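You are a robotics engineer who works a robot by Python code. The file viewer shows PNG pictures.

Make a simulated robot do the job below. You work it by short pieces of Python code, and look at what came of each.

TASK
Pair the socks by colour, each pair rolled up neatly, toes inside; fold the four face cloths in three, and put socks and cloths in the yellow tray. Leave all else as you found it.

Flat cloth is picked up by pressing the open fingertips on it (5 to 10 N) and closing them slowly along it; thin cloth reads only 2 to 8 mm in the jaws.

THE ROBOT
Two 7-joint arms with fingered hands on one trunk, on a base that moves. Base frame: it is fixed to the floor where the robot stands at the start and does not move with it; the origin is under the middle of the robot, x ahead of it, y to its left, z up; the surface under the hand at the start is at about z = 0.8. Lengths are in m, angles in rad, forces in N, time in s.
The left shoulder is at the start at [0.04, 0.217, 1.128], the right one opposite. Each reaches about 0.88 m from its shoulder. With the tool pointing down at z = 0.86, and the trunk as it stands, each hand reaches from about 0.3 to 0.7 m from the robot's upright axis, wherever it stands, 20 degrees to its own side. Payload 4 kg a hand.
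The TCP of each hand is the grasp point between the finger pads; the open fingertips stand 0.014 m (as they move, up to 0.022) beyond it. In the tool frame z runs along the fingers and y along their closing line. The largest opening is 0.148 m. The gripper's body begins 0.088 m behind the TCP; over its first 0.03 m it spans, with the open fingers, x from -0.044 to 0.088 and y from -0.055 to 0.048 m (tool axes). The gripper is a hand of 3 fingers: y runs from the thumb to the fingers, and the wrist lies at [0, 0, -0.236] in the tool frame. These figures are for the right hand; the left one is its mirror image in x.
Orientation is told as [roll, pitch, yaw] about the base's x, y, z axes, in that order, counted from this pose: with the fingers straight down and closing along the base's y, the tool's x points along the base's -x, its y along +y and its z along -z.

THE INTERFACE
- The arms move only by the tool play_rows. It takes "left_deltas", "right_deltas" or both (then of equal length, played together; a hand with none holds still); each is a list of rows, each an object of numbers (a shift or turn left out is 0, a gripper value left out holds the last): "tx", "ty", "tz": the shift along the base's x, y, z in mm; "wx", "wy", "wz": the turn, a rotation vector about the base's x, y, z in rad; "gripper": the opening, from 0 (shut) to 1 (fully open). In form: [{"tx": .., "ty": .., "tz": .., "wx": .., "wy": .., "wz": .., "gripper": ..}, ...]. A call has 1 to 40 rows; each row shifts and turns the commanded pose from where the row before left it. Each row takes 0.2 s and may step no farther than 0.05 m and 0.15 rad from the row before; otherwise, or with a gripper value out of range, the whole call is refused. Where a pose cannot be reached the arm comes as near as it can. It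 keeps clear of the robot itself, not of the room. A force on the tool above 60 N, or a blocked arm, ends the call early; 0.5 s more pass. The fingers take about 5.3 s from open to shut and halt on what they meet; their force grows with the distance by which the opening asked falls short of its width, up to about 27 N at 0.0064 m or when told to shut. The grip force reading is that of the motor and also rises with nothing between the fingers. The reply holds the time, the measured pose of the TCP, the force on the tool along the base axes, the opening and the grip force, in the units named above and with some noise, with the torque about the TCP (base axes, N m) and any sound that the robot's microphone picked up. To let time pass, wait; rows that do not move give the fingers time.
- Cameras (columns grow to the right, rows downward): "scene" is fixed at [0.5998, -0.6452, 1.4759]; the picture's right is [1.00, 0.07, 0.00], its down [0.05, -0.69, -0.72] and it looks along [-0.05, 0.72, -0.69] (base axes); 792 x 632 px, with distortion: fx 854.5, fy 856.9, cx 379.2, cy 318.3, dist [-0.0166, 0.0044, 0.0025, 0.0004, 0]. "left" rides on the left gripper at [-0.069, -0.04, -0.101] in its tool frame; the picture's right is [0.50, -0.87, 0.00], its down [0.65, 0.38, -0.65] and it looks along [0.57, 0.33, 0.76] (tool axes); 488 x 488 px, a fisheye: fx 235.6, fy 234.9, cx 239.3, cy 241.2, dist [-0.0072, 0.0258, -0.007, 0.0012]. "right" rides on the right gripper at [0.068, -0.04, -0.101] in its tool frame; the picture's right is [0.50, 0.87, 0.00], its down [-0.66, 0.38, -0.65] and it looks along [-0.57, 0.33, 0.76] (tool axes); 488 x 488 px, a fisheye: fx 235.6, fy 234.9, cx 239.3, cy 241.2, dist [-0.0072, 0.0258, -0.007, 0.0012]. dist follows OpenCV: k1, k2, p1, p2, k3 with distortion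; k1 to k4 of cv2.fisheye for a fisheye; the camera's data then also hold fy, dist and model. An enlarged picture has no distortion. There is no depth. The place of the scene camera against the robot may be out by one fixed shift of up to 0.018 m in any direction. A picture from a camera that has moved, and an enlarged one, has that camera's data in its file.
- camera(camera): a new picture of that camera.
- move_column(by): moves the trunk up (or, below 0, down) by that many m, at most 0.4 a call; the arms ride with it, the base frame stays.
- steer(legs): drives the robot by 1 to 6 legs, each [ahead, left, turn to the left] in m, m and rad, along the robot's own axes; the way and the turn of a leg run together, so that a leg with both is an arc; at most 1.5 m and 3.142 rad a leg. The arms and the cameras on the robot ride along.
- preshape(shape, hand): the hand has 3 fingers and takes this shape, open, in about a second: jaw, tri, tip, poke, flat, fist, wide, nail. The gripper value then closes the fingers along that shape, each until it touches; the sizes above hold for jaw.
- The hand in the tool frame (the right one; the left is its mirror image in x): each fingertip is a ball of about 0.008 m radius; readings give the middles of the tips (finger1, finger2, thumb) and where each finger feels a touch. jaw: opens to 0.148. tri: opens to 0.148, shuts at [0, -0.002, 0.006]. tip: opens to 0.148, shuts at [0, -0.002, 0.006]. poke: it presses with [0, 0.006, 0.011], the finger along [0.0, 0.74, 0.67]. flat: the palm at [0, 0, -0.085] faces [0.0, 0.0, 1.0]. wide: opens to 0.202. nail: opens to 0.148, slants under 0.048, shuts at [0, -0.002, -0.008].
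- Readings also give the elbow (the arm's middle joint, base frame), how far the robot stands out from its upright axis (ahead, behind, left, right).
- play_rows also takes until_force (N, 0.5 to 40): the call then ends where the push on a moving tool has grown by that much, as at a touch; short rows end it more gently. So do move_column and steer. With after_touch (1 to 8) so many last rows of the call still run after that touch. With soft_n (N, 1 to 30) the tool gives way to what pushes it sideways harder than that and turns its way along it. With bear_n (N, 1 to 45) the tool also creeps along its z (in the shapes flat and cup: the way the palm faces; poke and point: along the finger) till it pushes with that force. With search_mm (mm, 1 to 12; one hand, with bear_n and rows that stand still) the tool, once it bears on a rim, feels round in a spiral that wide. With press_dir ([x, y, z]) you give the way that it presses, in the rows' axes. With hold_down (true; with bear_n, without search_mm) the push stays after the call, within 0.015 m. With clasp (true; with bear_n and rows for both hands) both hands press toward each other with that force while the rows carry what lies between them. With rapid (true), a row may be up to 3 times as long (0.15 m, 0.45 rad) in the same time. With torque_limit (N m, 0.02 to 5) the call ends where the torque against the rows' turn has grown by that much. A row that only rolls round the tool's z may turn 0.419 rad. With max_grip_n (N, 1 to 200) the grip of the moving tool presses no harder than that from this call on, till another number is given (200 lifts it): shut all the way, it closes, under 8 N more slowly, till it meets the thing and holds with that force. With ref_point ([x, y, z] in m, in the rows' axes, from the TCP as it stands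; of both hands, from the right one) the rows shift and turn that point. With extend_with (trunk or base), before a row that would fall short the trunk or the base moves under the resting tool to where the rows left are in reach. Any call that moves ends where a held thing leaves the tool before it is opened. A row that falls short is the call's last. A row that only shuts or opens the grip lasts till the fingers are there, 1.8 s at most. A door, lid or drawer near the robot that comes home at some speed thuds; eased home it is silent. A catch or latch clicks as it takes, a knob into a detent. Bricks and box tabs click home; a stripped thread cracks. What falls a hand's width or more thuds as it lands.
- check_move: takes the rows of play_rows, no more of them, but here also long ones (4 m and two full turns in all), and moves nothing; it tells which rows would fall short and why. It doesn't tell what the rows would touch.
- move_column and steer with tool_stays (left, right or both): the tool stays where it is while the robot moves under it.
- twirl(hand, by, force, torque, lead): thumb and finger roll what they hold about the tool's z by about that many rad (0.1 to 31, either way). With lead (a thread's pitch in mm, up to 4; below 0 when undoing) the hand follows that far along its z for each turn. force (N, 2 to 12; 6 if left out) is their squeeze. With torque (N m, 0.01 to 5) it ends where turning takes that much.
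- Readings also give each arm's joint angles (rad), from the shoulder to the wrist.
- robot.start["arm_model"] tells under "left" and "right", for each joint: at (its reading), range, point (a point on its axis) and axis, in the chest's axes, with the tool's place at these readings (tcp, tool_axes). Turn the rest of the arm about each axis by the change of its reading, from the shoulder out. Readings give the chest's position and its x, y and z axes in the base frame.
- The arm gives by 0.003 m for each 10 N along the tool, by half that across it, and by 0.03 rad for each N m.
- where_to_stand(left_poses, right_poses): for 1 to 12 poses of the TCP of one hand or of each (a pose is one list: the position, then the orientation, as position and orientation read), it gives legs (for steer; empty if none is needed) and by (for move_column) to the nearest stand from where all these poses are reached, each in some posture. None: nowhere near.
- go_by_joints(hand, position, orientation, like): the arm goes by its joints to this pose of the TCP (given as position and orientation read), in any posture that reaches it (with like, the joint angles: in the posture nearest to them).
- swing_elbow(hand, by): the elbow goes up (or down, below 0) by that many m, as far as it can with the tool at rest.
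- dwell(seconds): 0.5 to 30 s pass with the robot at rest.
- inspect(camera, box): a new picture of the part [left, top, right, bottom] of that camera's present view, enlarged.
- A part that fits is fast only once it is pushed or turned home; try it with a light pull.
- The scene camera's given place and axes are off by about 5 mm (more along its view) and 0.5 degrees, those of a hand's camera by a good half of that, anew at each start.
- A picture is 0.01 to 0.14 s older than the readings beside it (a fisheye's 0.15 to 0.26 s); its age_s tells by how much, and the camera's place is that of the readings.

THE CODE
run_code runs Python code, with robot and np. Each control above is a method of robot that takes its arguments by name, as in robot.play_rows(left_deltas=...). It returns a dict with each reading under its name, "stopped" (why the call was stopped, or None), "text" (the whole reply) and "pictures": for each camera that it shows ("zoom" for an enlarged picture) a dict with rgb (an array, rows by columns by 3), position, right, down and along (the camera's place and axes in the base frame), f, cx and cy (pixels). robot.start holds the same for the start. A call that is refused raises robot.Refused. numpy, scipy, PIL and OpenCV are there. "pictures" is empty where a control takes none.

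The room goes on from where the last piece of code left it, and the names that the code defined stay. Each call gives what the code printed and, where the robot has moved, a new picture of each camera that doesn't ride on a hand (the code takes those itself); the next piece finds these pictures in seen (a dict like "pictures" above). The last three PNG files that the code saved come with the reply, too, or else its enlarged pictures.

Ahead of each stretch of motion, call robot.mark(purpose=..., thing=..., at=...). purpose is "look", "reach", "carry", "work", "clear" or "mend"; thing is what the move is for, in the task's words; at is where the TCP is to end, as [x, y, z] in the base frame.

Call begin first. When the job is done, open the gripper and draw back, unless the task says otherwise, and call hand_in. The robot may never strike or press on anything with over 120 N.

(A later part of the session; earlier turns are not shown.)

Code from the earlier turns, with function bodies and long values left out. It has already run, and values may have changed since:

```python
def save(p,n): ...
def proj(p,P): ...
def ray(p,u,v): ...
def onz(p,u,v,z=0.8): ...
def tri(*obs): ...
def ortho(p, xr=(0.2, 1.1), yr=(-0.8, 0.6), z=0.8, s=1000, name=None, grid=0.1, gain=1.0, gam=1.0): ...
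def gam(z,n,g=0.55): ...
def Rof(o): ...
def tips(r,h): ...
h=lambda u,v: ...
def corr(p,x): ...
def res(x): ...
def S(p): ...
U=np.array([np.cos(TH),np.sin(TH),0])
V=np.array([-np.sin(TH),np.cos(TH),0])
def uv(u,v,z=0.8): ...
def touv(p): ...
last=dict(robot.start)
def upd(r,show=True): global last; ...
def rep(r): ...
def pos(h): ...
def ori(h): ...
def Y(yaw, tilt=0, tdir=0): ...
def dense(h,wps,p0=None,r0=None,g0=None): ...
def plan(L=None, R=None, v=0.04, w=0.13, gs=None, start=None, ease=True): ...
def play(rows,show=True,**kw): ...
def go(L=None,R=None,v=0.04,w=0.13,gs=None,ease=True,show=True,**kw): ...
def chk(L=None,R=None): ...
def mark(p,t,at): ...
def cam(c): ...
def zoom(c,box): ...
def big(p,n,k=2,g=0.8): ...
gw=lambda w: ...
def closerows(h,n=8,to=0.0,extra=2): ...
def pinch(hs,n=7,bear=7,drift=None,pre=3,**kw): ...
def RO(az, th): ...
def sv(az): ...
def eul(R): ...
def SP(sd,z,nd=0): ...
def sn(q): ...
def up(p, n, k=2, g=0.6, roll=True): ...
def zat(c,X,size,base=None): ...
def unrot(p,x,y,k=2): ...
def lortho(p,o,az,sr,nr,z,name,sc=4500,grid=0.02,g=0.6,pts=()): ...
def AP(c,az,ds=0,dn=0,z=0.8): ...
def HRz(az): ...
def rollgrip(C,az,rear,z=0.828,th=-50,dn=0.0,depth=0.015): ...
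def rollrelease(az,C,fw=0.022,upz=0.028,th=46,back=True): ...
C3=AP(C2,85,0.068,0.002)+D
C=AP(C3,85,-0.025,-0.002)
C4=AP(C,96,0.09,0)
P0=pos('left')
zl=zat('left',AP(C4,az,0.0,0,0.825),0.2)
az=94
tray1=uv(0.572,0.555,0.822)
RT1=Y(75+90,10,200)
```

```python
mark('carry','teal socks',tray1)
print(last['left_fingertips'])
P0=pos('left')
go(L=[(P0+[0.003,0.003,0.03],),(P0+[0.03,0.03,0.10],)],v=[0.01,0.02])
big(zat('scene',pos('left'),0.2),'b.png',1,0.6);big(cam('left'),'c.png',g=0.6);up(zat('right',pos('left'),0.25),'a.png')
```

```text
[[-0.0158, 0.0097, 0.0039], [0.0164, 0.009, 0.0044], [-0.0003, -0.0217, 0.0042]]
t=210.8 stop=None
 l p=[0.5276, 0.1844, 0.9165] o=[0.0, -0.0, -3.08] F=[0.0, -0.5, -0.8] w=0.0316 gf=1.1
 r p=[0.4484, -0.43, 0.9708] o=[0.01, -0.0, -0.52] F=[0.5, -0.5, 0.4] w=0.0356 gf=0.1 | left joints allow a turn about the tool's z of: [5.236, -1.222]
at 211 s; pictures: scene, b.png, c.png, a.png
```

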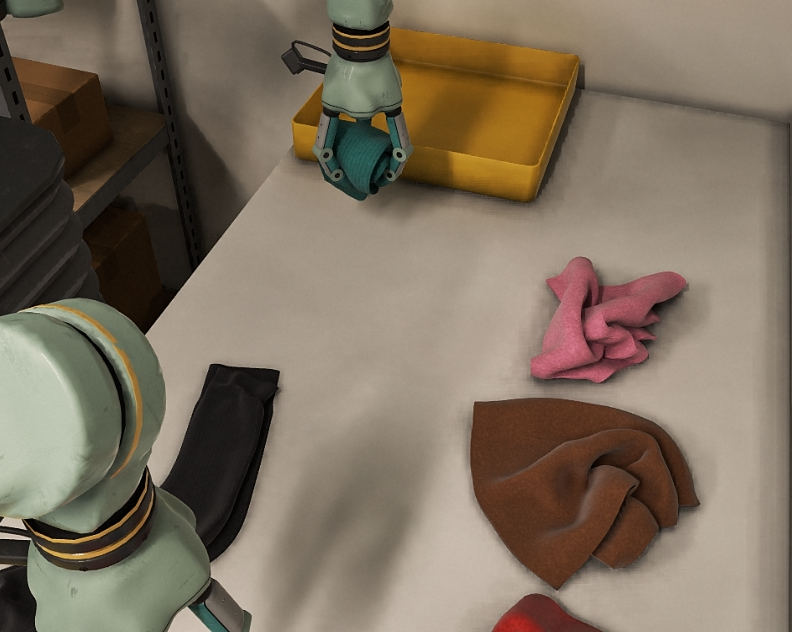

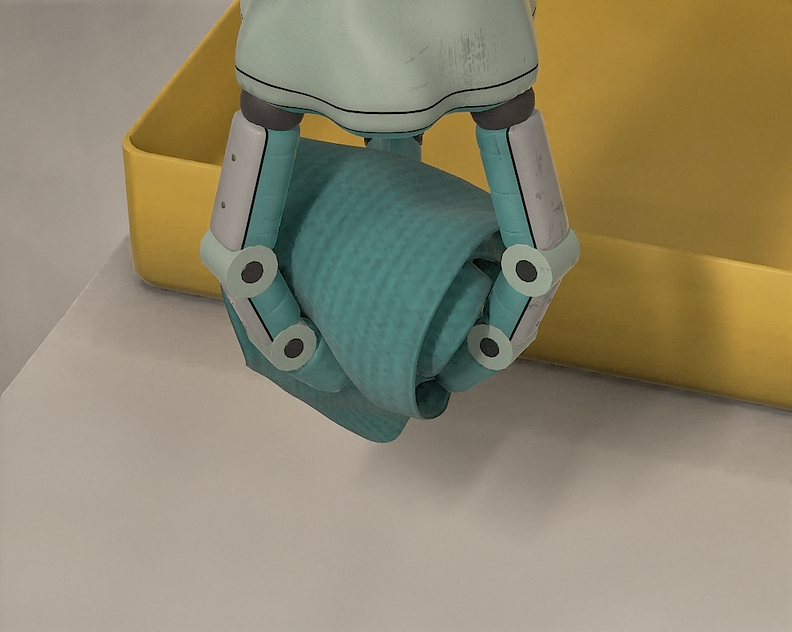

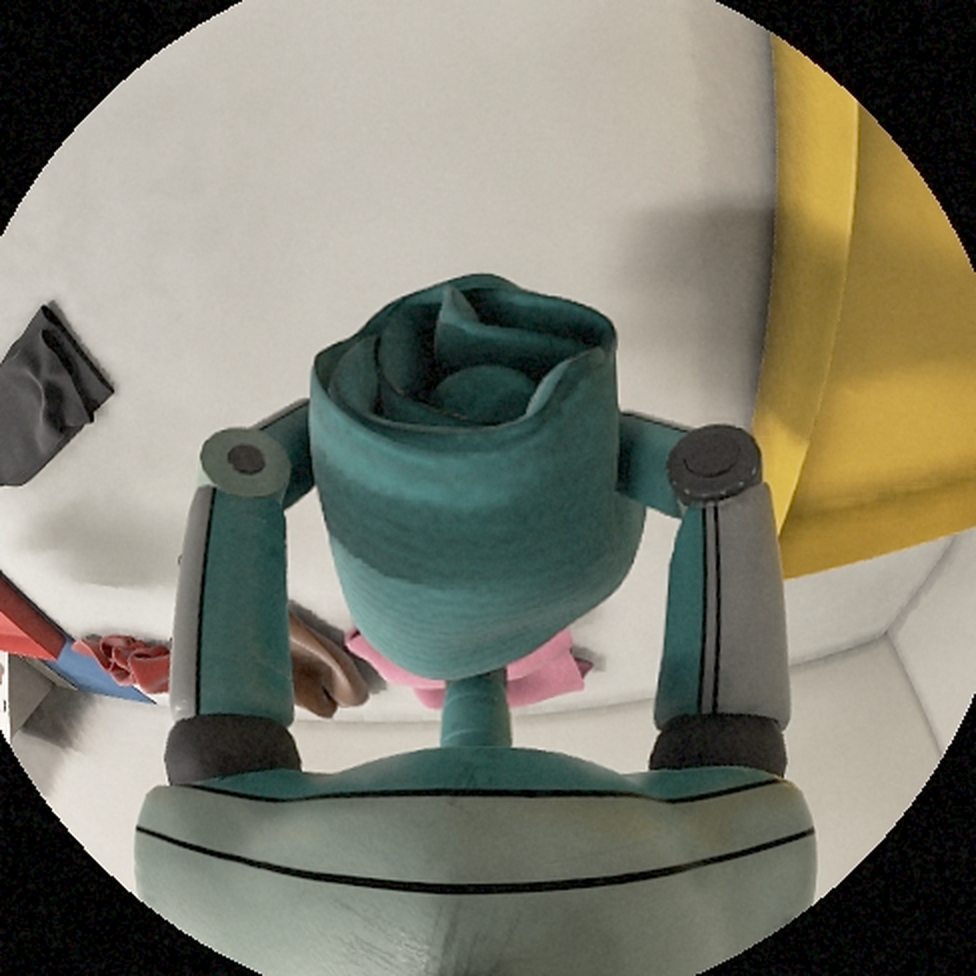

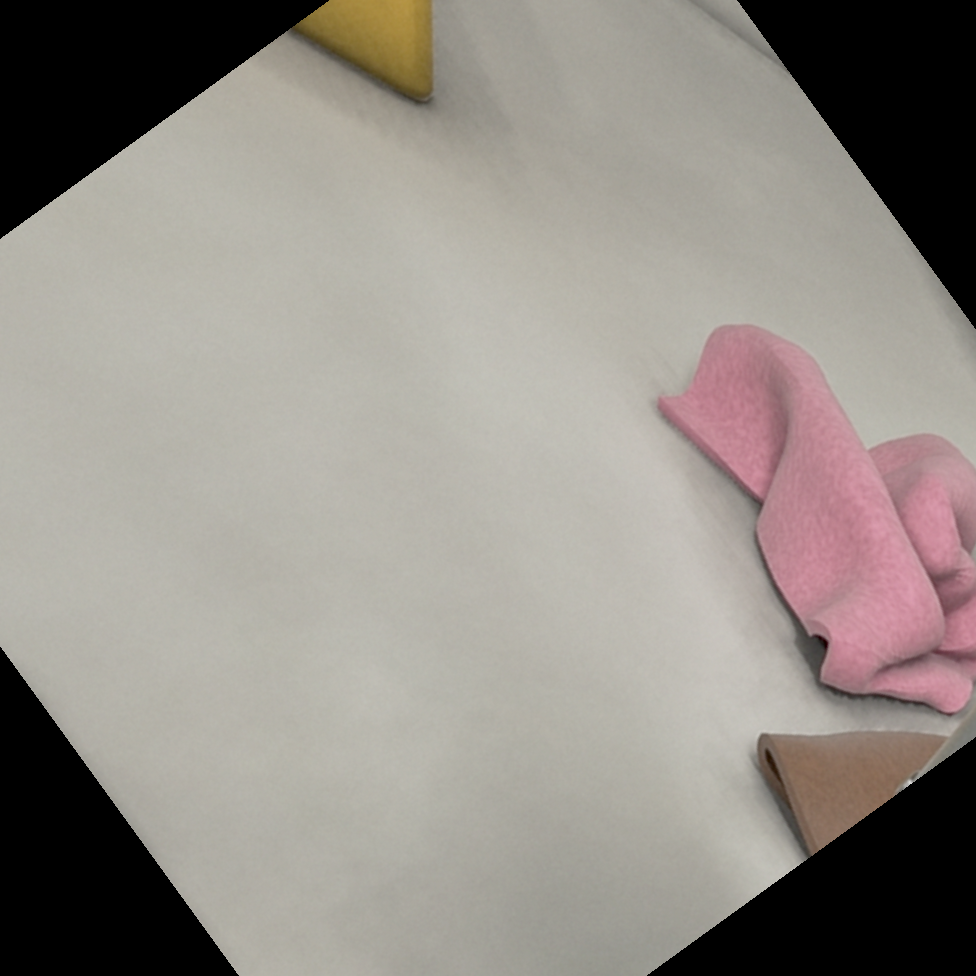

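```python
ps=cam('scene');print(touv(onz(ps,600,93)),touv(onz(ps,780,123)))
tray1=uv(0.568,0.556,0.8225);RT1=Y(105,6,205)
chk(L=[(uv(0.576,0.556,0.92),RT1),(tray1,)])
mark('carry','teal socks',tray1)
go(L=[(uv(0.53,0.46,0.935),Y(140,3,205)),(uv(0.574,0.556,0.90),RT1),(uv(0.574,0.556,0.85),),(tray1,)],v=[0.035,0.03,0.02,0.01])
big(zat('scene',tray1,0.25),'b.png',1,0.7);big(cam('left'),'c.png',g=0.6)
```

```text
[0.6839 0.7953 0.8   ] [0.955  0.7897 0.8   ]
every row is in reach
left fingertips at the last pose, as now bent (base frame): [[0.678, 0.403, 0.817], [0.689, 0.366, 0.816], [0.717, 0.394, 0.819]]
t=215.9 stop=None
 l p=[0.6944, 0.3879, 0.8219] o=[-0.1, -0.02, 1.84] F=[-0.3, 0.5, 0.6] w=0.0316 gf=1.0
 r p=[0.4485, -0.4296, 0.9709] o=[0.01, -0.0, -0.52] F=[0.5, -0.5, 0.0] w=0.0356 gf=0.0 | left joints allow a turn about the tool's z of: [2.967, -3.142]
at 216 s; pictures: scene, b.png, c.png
```

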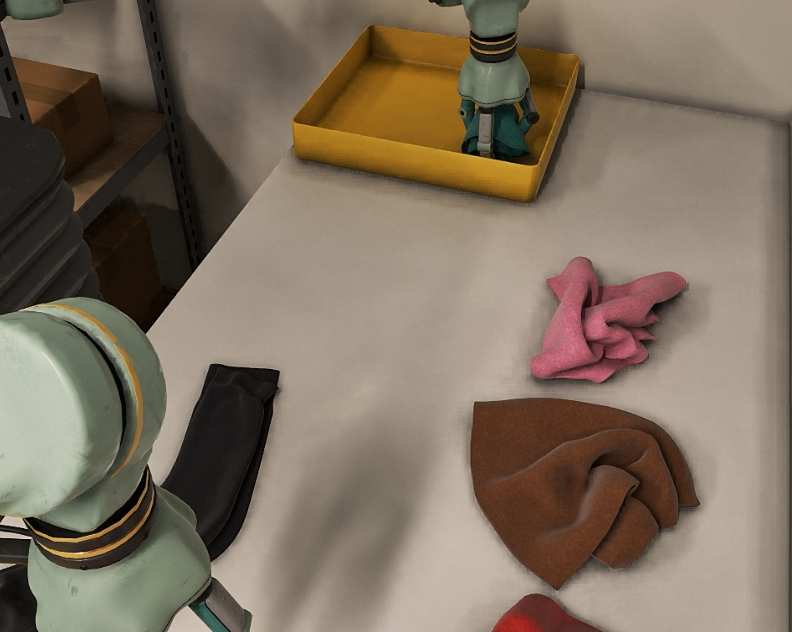

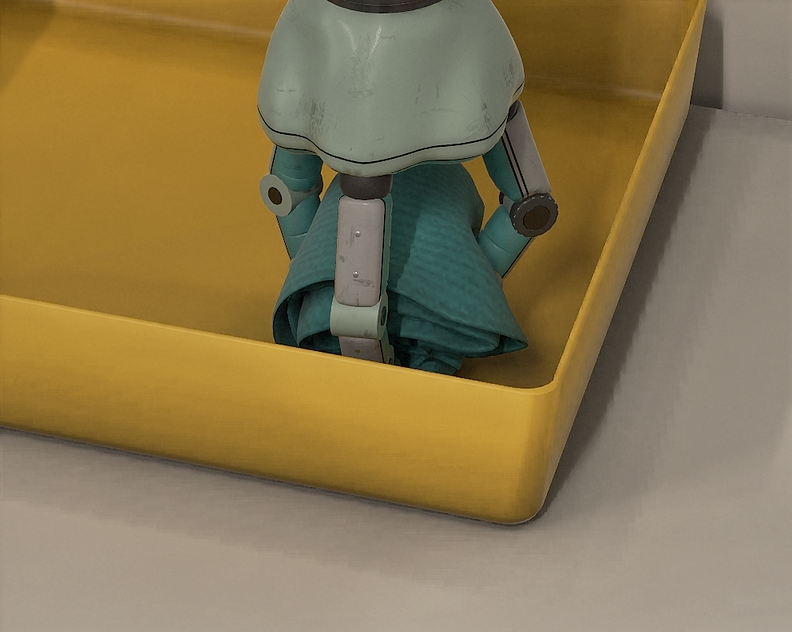

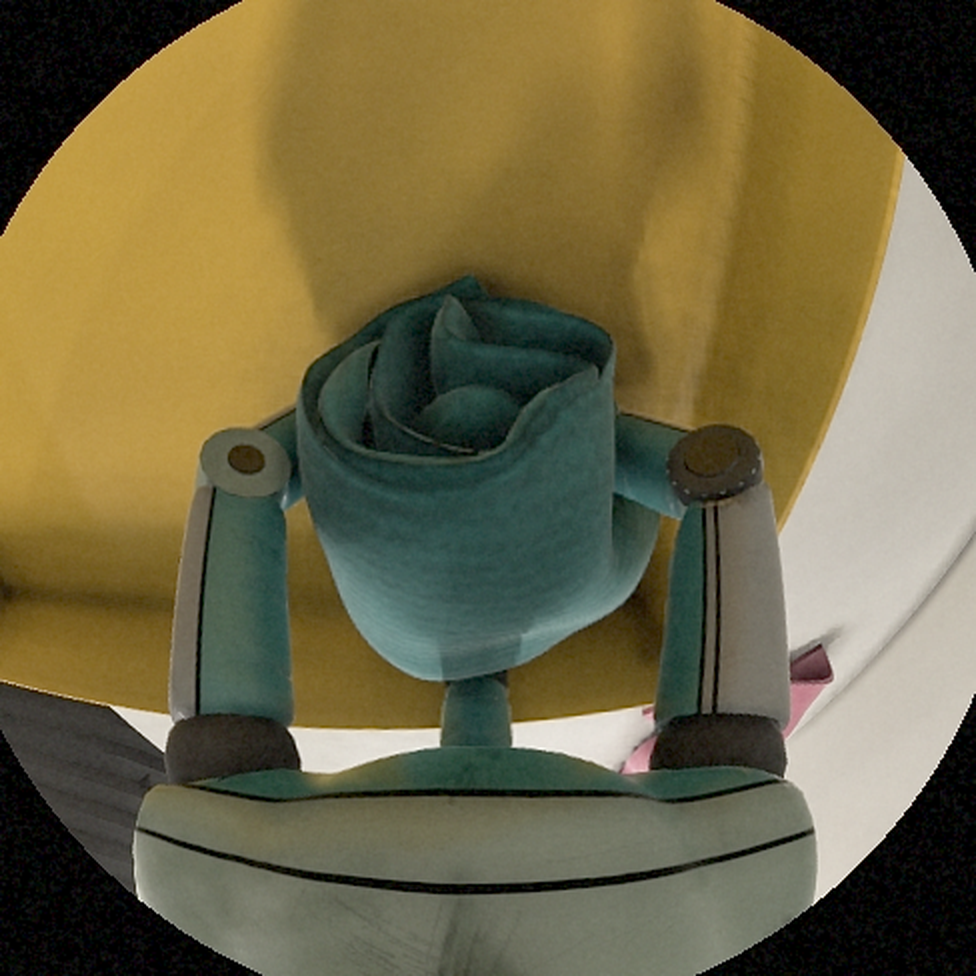

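```python
mark('clear','teal socks',tray1+[0,0,0.11])
go(L=[(tray1+[0,0,-0.001],None,gw(0.10))],gs=0.04,ease=False,show=False)
go(L=[(tray1+[0,0,0.045],),(tray1+[-0.02,-0.01,0.11],Y(110,6,205))],v=[0.012,0.025])
big(zat('scene',tray1,0.25),'b.png',1,0.7);up(zat('left',tray1,0.18),'c.png')
lortho(zat('left',tray1,0.25),[0,0,0],-15.2,(0.45,0.68),(0.44,0.7),0.825,'a.png',sc=3500)
```

```text
t=223.4 stop=None
 l p=[0.6742, 0.3785, 0.9315] o=[-0.11, -0.02, 1.92] F=[0.5, 0.1, -0.1] w=0.0991 gf=0.2
 r p=[0.4487, -0.4296, 0.9708] o=[0.01, -0.0, -0.52] F=[0.5, -0.7, 0.1] w=0.0356 gf=0.1 | left joints allow a turn about the tool's z of: [3.142, -3.142]
at 224 s; pictures: scene, b.png, c.png, a.png
```

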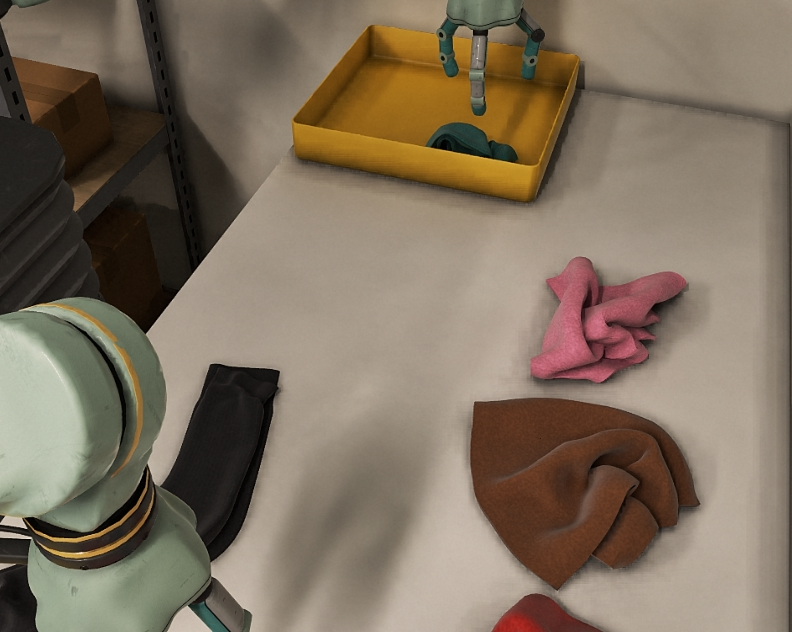

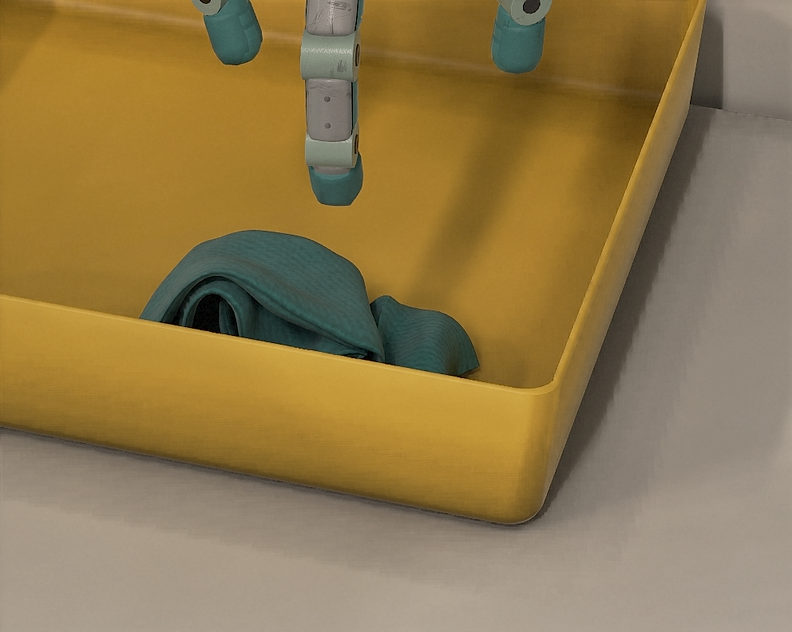

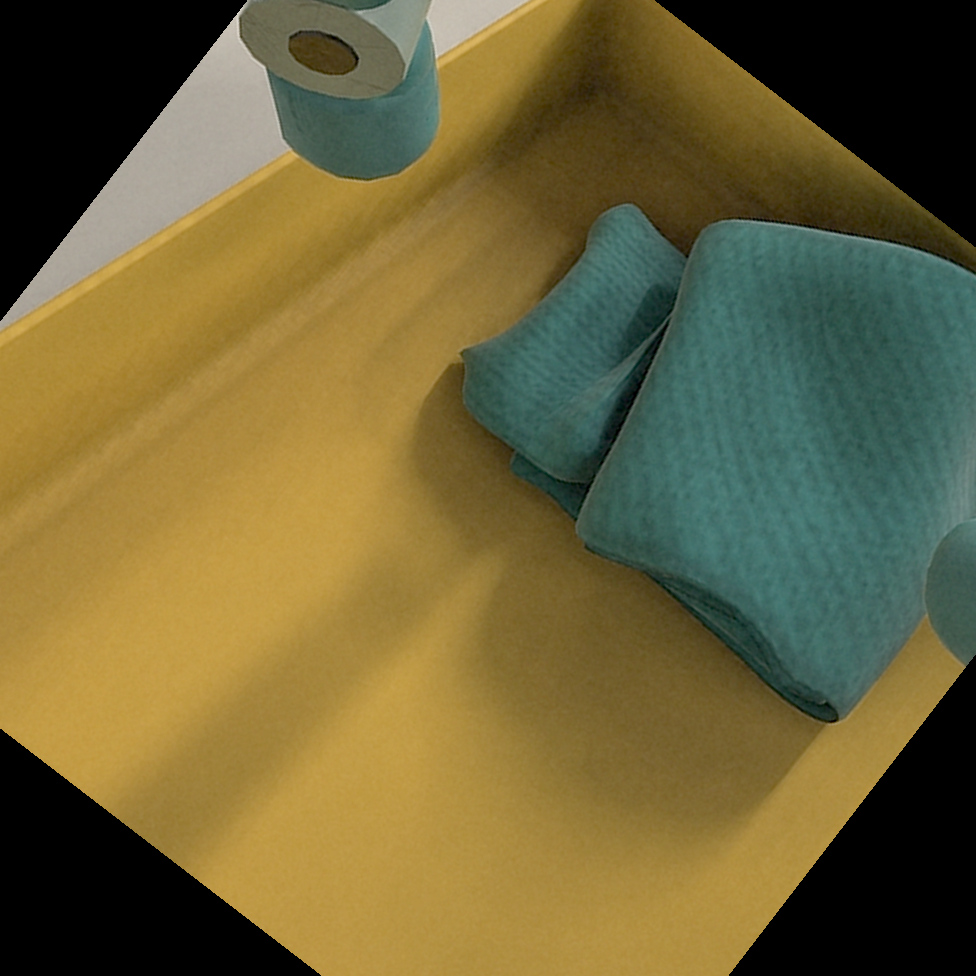

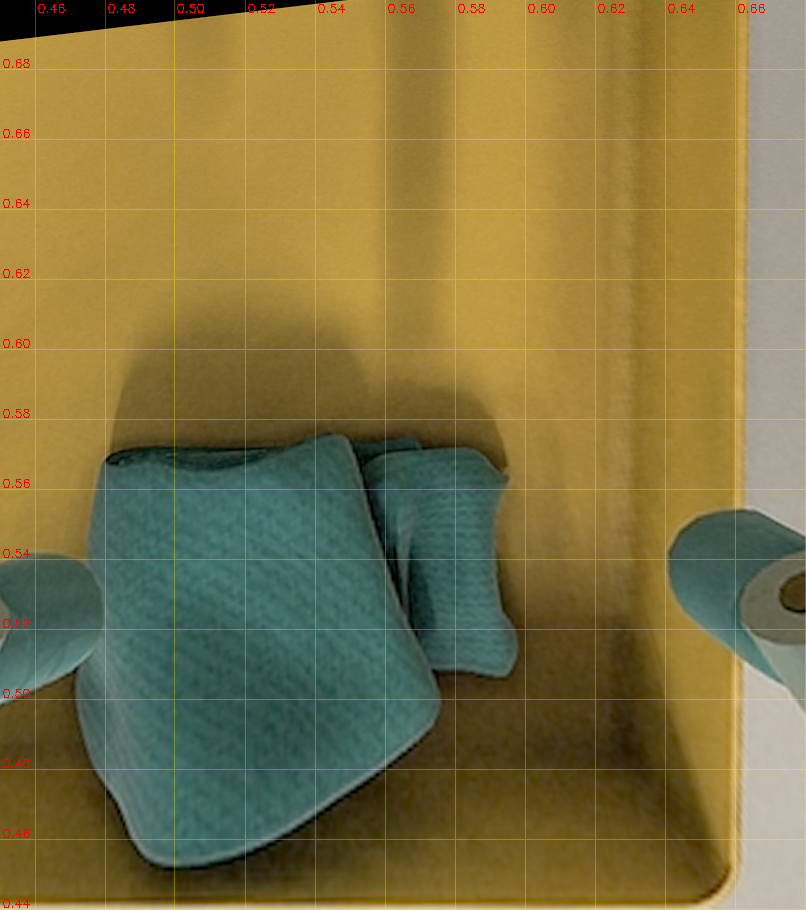

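```python
zl=zat('left',uv(0.57,0.55,0.815),0.09);up(zl,'a.png',g=0.55)
zs=zat('scene',uv(0.56,0.54,0.83),0.13);big(zs,'b.png',1,0.5)
print(touv(zl['position']))
```

```text
[0.5352 0.6121 1.0382]
at 224 s; pictures: a.png, b.png
```

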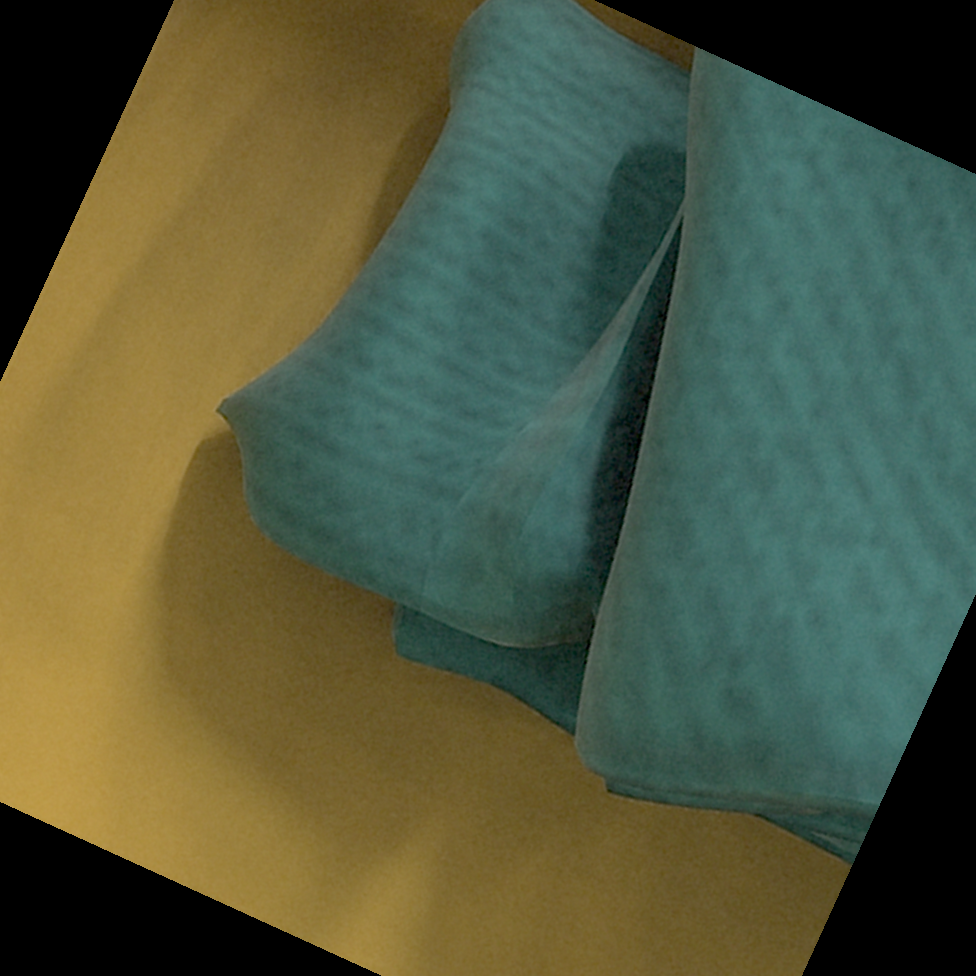

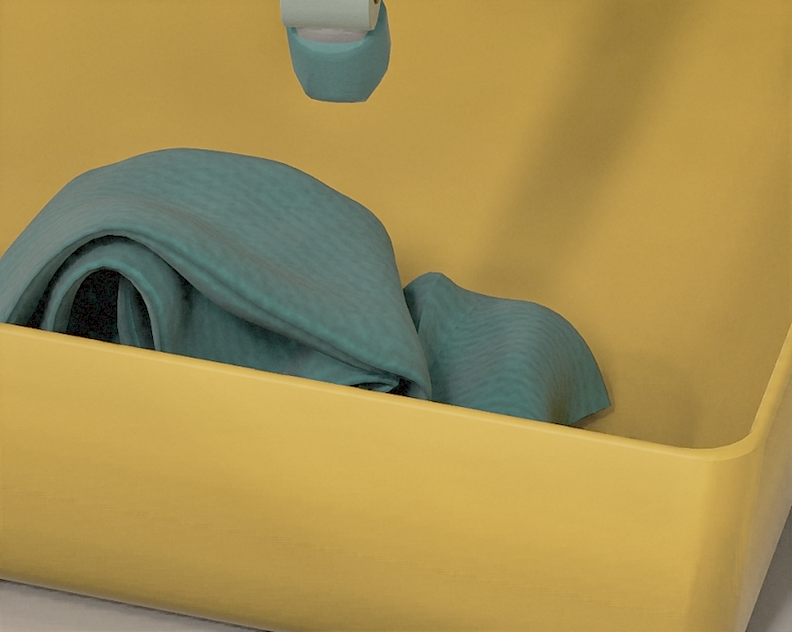

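```python
AV=74.8;AU=-15.2
pick=uv(0.536,0.541,0.8195);RP=Y(165)
pl1=uv(0.47,0.742,0.833);RPL=Y(75,38,AV+180)
chk(L=[(pick+[0,0,0.08],RP),(pick,),(pick+[0,0,0.06],),(uv(0.48,0.68,0.90),Y(100,25,AV+180)),(pl1,RPL),(uv(0.47,0.68,0.91),)])
```

```text
every row is in reach
left fingertips at the last pose, as now bent (base frame): [[0.615, 0.582, 0.936], [0.594, 0.506, 0.874], [0.689, 0.521, 0.905]]
at 224 s; pictures: scene
```

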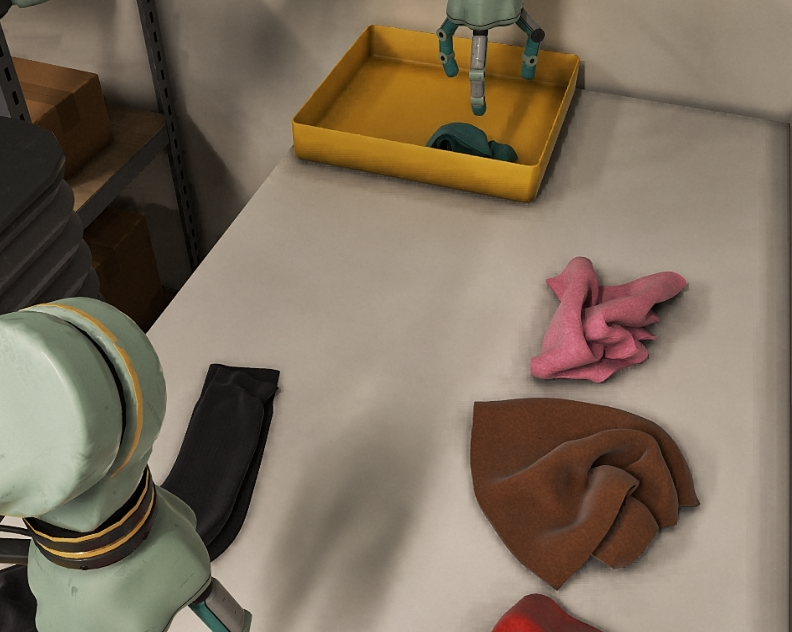

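```python
pick=uv(0.533,0.543,0.8195)
mark('mend','teal socks',pick)
go(L=[(pick+[0,0,0.075],RP,1.0),(pick+[0,0,0.01],)],v=0.02,gs=0.04,show=False)
play({'left_deltas':[dict(tz=-3)]*5},until_force=3)
lortho(zat('left',pick,0.22),[0,0,0],-15.2,(0.43,0.66),(0.44,0.66),0.815,'a.png',sc=3500)
print([touv(t) for t in tips(last,'left')])
```

```text
t=229.7 stop=stopped in row 5 (left hand): the force on the tool changed by as much as was asked; the commanded pose now lies on the row's line, as far along as the tool got
 l p=[0.6571, 0.3842, 0.8174] o=[-0.0, 0.0, 2.88] F=[-0.4, -0.6, 1.2] w=0.1471 gf=0.0
 r p=[0.4486, -0.4296, 0.9708] o=[0.01, -0.0, -0.52] F=[0.2, -0.2, 0.0] w=0.0356 gf=0.1 | left_touch: [[-0.0711, 0.0412, 0.0128], [0.071, 0.0406, 0.0132], -] ; left joints allow a turn about the tool's z of: [4.014, -2.094] ; stopped in row 5 (left hand): the force on the tool changed by as much as was asked; the commanded pose now lies on the row's line, as far along as the tool got
[array([0.4623, 0.5019, 0.812 ]), array([0.6042, 0.5022, 0.8107]), array([0.5332, 0.6248, 0.8125])]
at 231 s; pictures: scene, a.png
```

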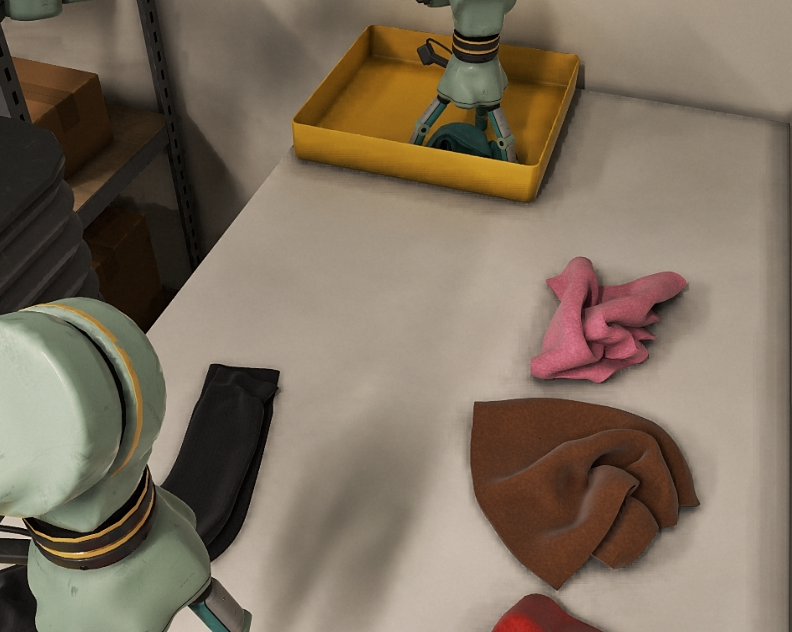

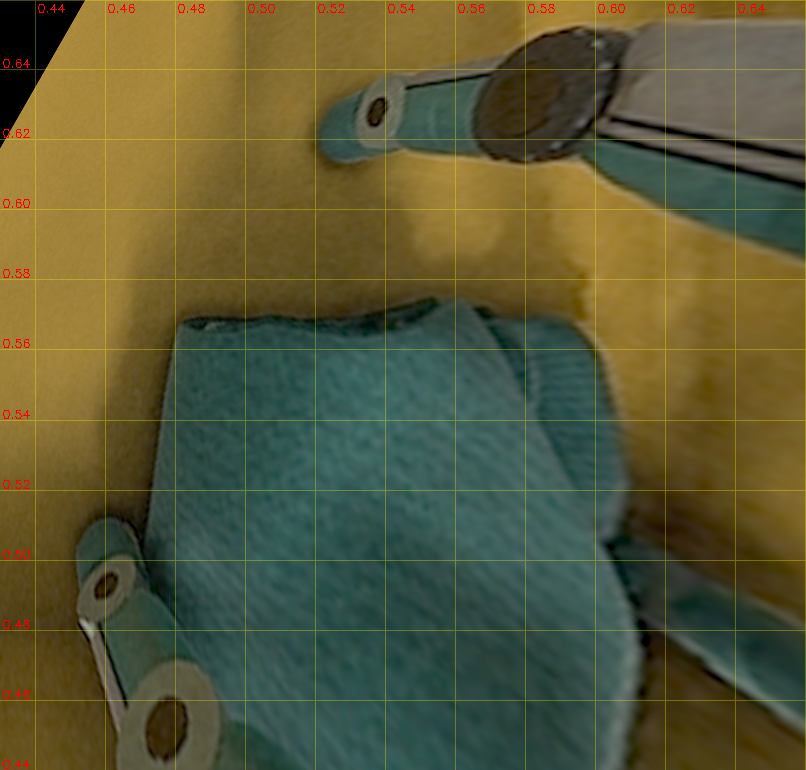

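```python
P0=pos('left')
go(L=[(P0+[0,0,0.0015]-0.002*U,None,gw(0.12)),(P0+[0,0,0.0015]-0.008*U-0.003*V,None,gw(0.046))],v=0.004,gs=0.036,ease=False)
up(zat('left',pos('left')+[0,0,0.02],0.16),'a.png')
mark('mend','teal socks',pl1)
P0=pos('left')
go(L=[(P0+[0,0,0.025]+0.006*V,),(uv(0.505,0.61,0.89),Y(140,8,AV+180))],v=[0.01,0.02])
up(zat('left',pos('left')+[0,0,0.02],0.16),'b.png');big(zat('scene',pos('left'),0.2),'c.png',1,0.6)
```

```text
t=243.5 stop=None
 l p=[0.648, 0.383, 0.8185] o=[-0.0, 0.0, 2.88] F=[0.5, -1.1, 1.1] w=0.0287 gf=4.3
 r p=[0.4484, -0.4296, 0.971] o=[0.01, -0.0, -0.52] F=[0.9, -0.8, -0.8] w=0.0356 gf=0.1 | left joints allow a turn about the tool's z of: [4.014, -2.269]
t=246.6 stop=None
 l p=[0.6477, 0.4566, 0.8901] o=[-0.13, -0.06, 2.44] F=[0.6, -1.5, -1.0] w=0.0270 gf=0.4
 r p=[0.4486, -0.4294, 0.9709] o=[0.01, -0.0, -0.52] F=[0.6, -0.4, -0.7] w=0.0356 gf=0.0 | left joints allow a turn about the tool's z of: [3.491, -2.793]
at 247 s; pictures: scene, a.png, b.png, c.png
```

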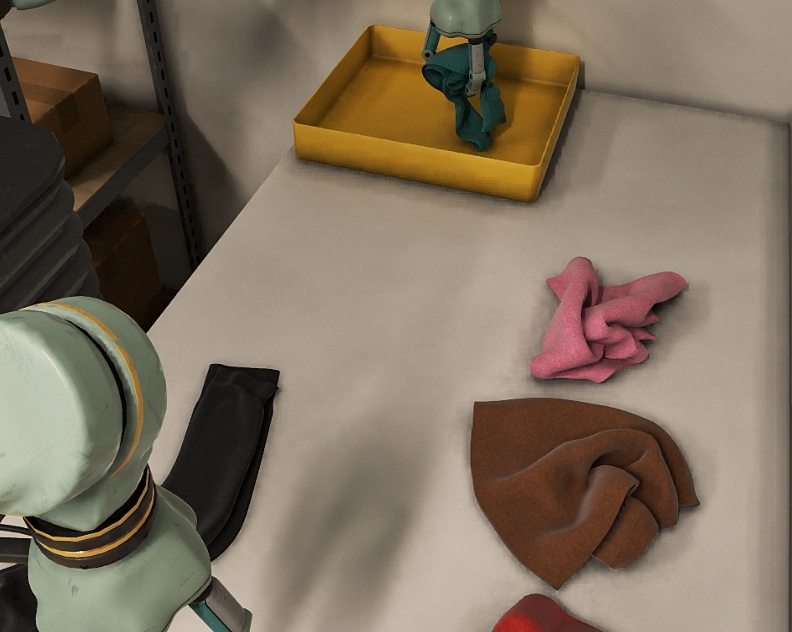

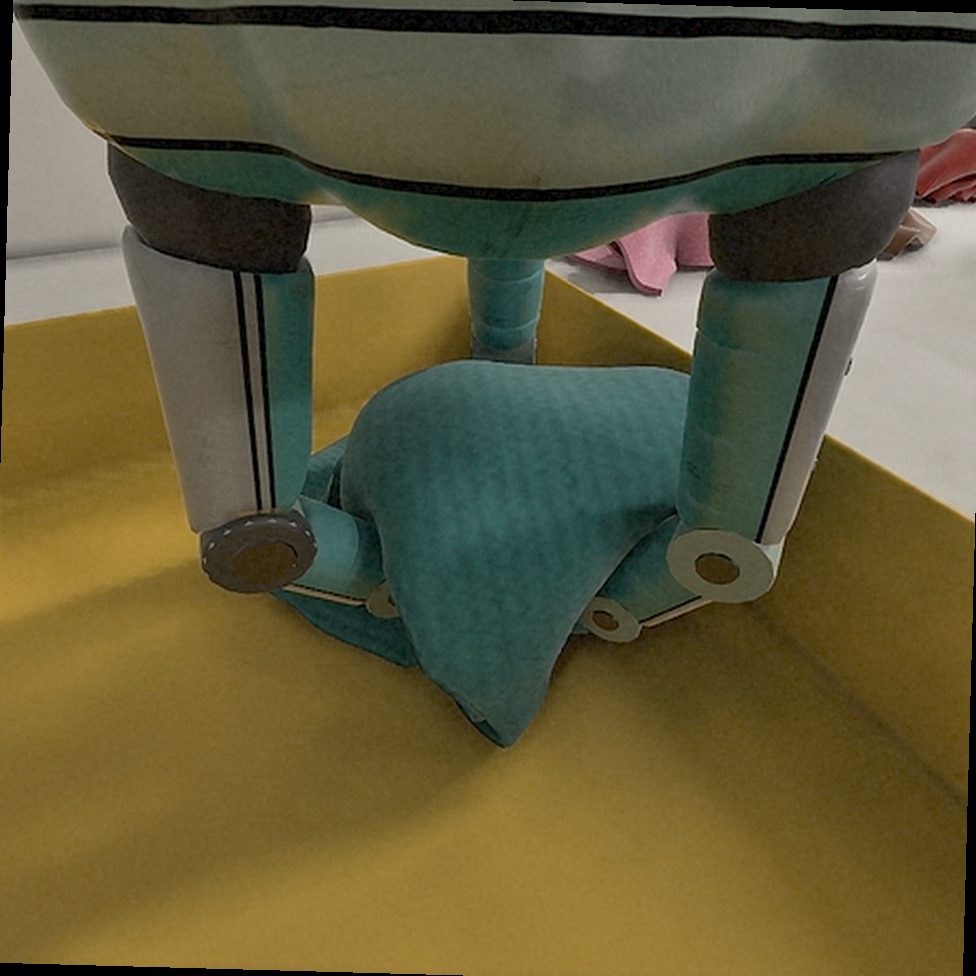

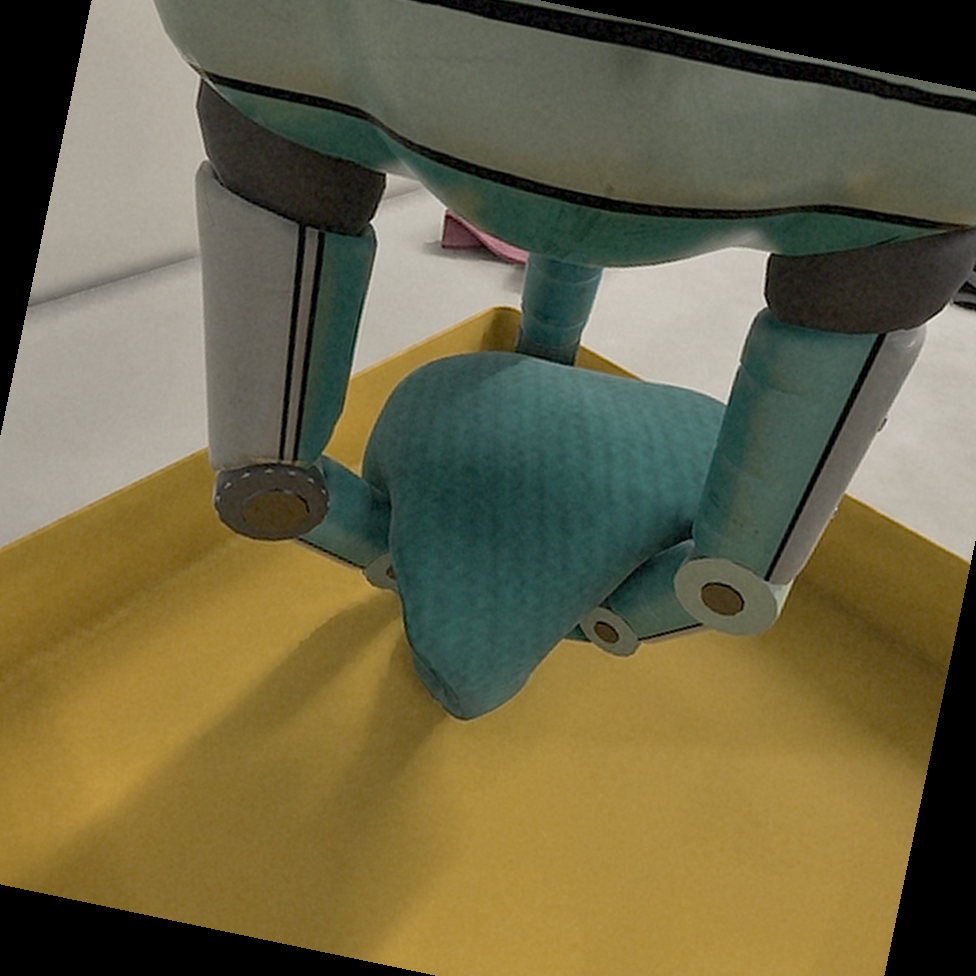

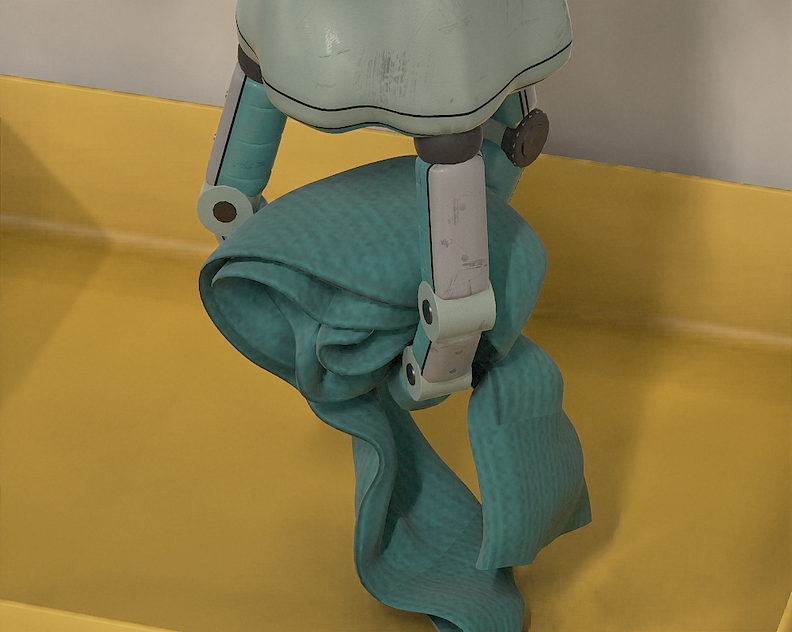

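```python
RQ=Y(255,8,215)
chk(L=[(uv(0.50,0.64,0.95),Y(190,8,230)),(uv(0.49,0.685,0.945),RQ),(uv(0.49,0.60,0.83),)])
mark('mend','teal socks',uv(0.49,0.60,0.825))
go(L=[(uv(0.50,0.64,0.95),Y(180,8,230)),(uv(0.49,0.685,0.95),RQ)],v=0.02)
big(zat('scene',pos('left')-[0,0,0.04],0.25),'c.png',1,0.6);big(cam('left'),'b.png',g=0.6)
```

```text
every row is in reach
left fingertips at the last pose, as now bent (base frame): [[0.636, 0.432, 0.824], [0.644, 0.465, 0.827], [0.61, 0.456, 0.823]]
t=251.1 stop=None
 l p=[0.6525, 0.5329, 0.9494] o=[0.09, 0.11, -1.82] F=[0.1, -0.1, -0.4] w=0.0270 gf=0.9
 r p=[0.4485, -0.4292, 0.9711] o=[0.01, -0.0, -0.52] F=[0.5, -0.7, -0.6] w=0.0356 gf=0.2 | left joints allow a turn about the tool's z of: [5.236, -0.873]
at 254 s; pictures: scene, c.png, b.png
```

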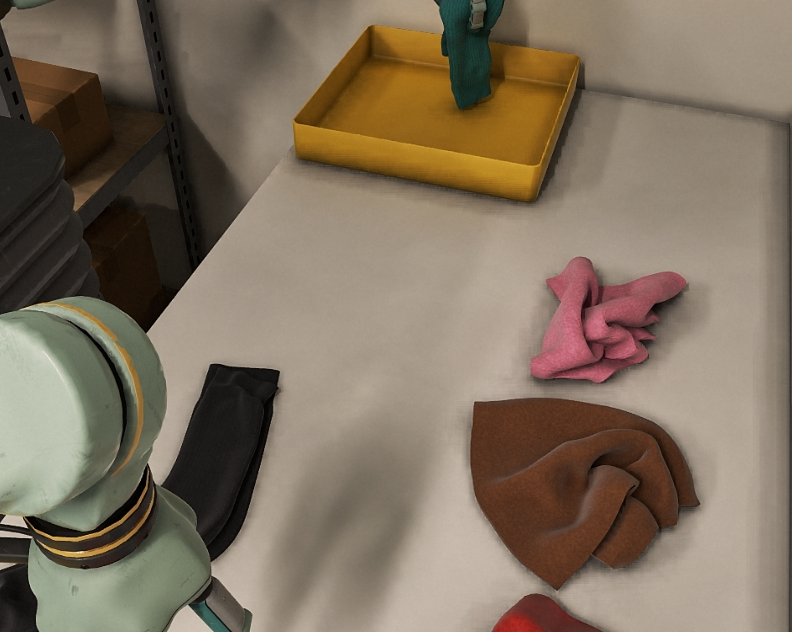

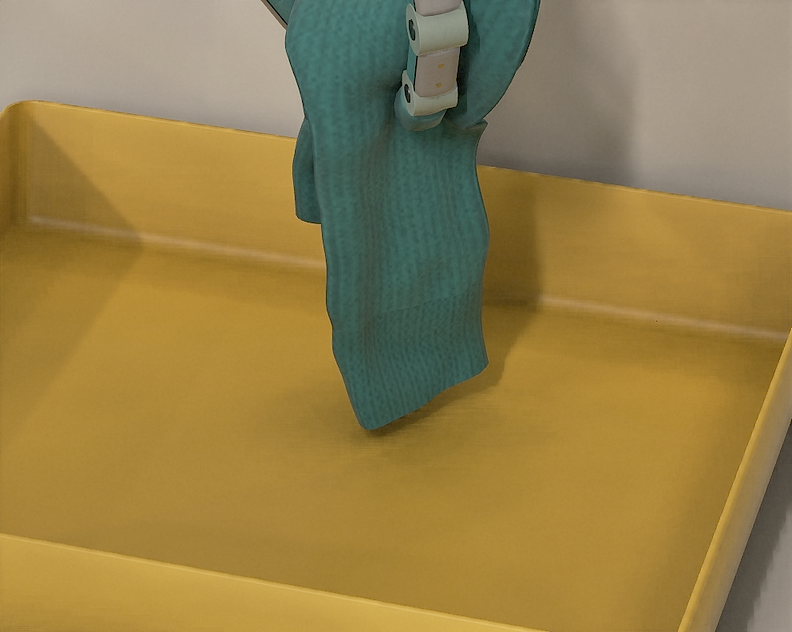

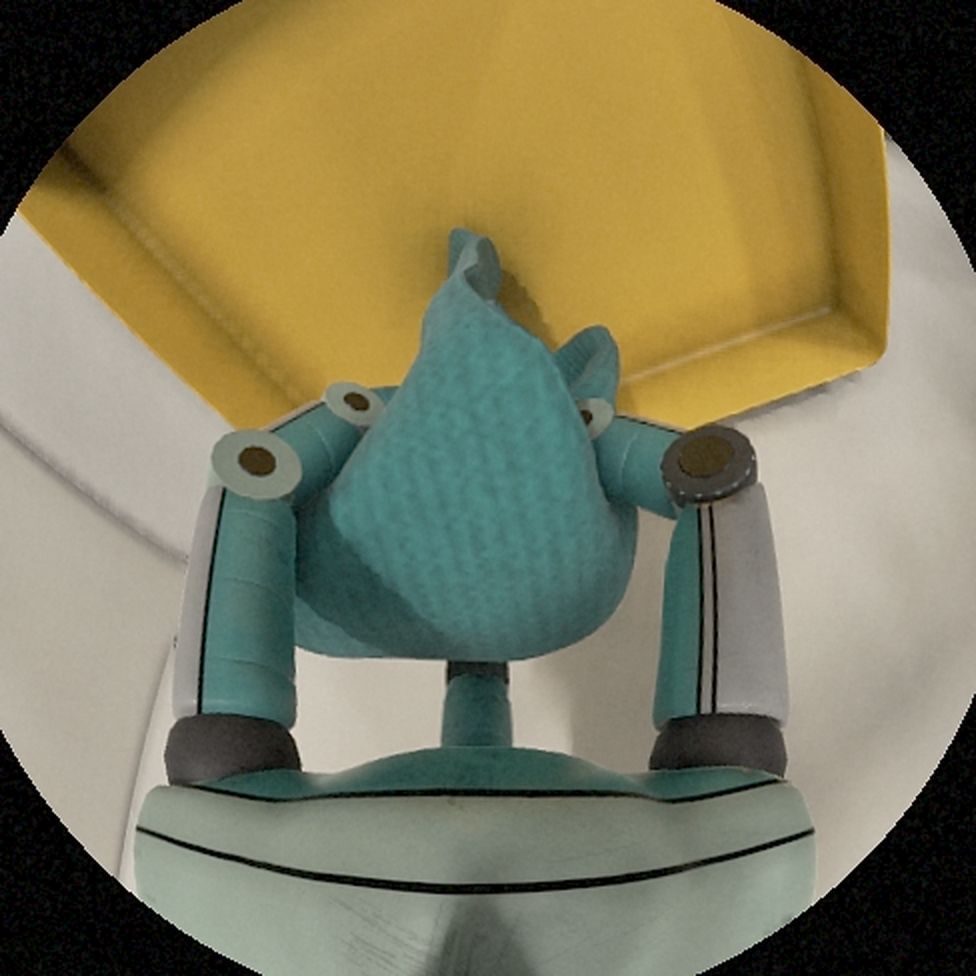

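```python
mark('mend','teal socks',[0.49,0.05,0.825])
go(L=[(uv(0.48,0.60,1.015),Y(235,4,215)),(uv(0.44,0.42,1.015),Y(210)),([0.505,0.20,0.955],Y(208)),([0.498,0.12,0.895],),([0.492,0.06,0.85],)],v=[0.03,0.04,0.03,0.018,0.016])
big(zat('scene',pos('left')+[0,0.04,-0.02],0.25),'c.png',1,0.6);big(cam('left'),'b.png',g=0.6)
```

```text
t=260.4 stop=None
 l p=[0.4917, 0.0594, 0.8505] o=[0.0, 0.0, -2.66] F=[-0.4, 0.4, -0.1] w=0.0270 gf=0.7
 r p=[0.4483, -0.4306, 0.9706] o=[0.01, -0.0, -0.52] F=[0.9, -0.8, -0.6] w=0.0356 gf=0.0 | left joints allow a turn about the tool's z of: [6.109, -0.524]
at 262 s; pictures: scene, c.png, b.png
```

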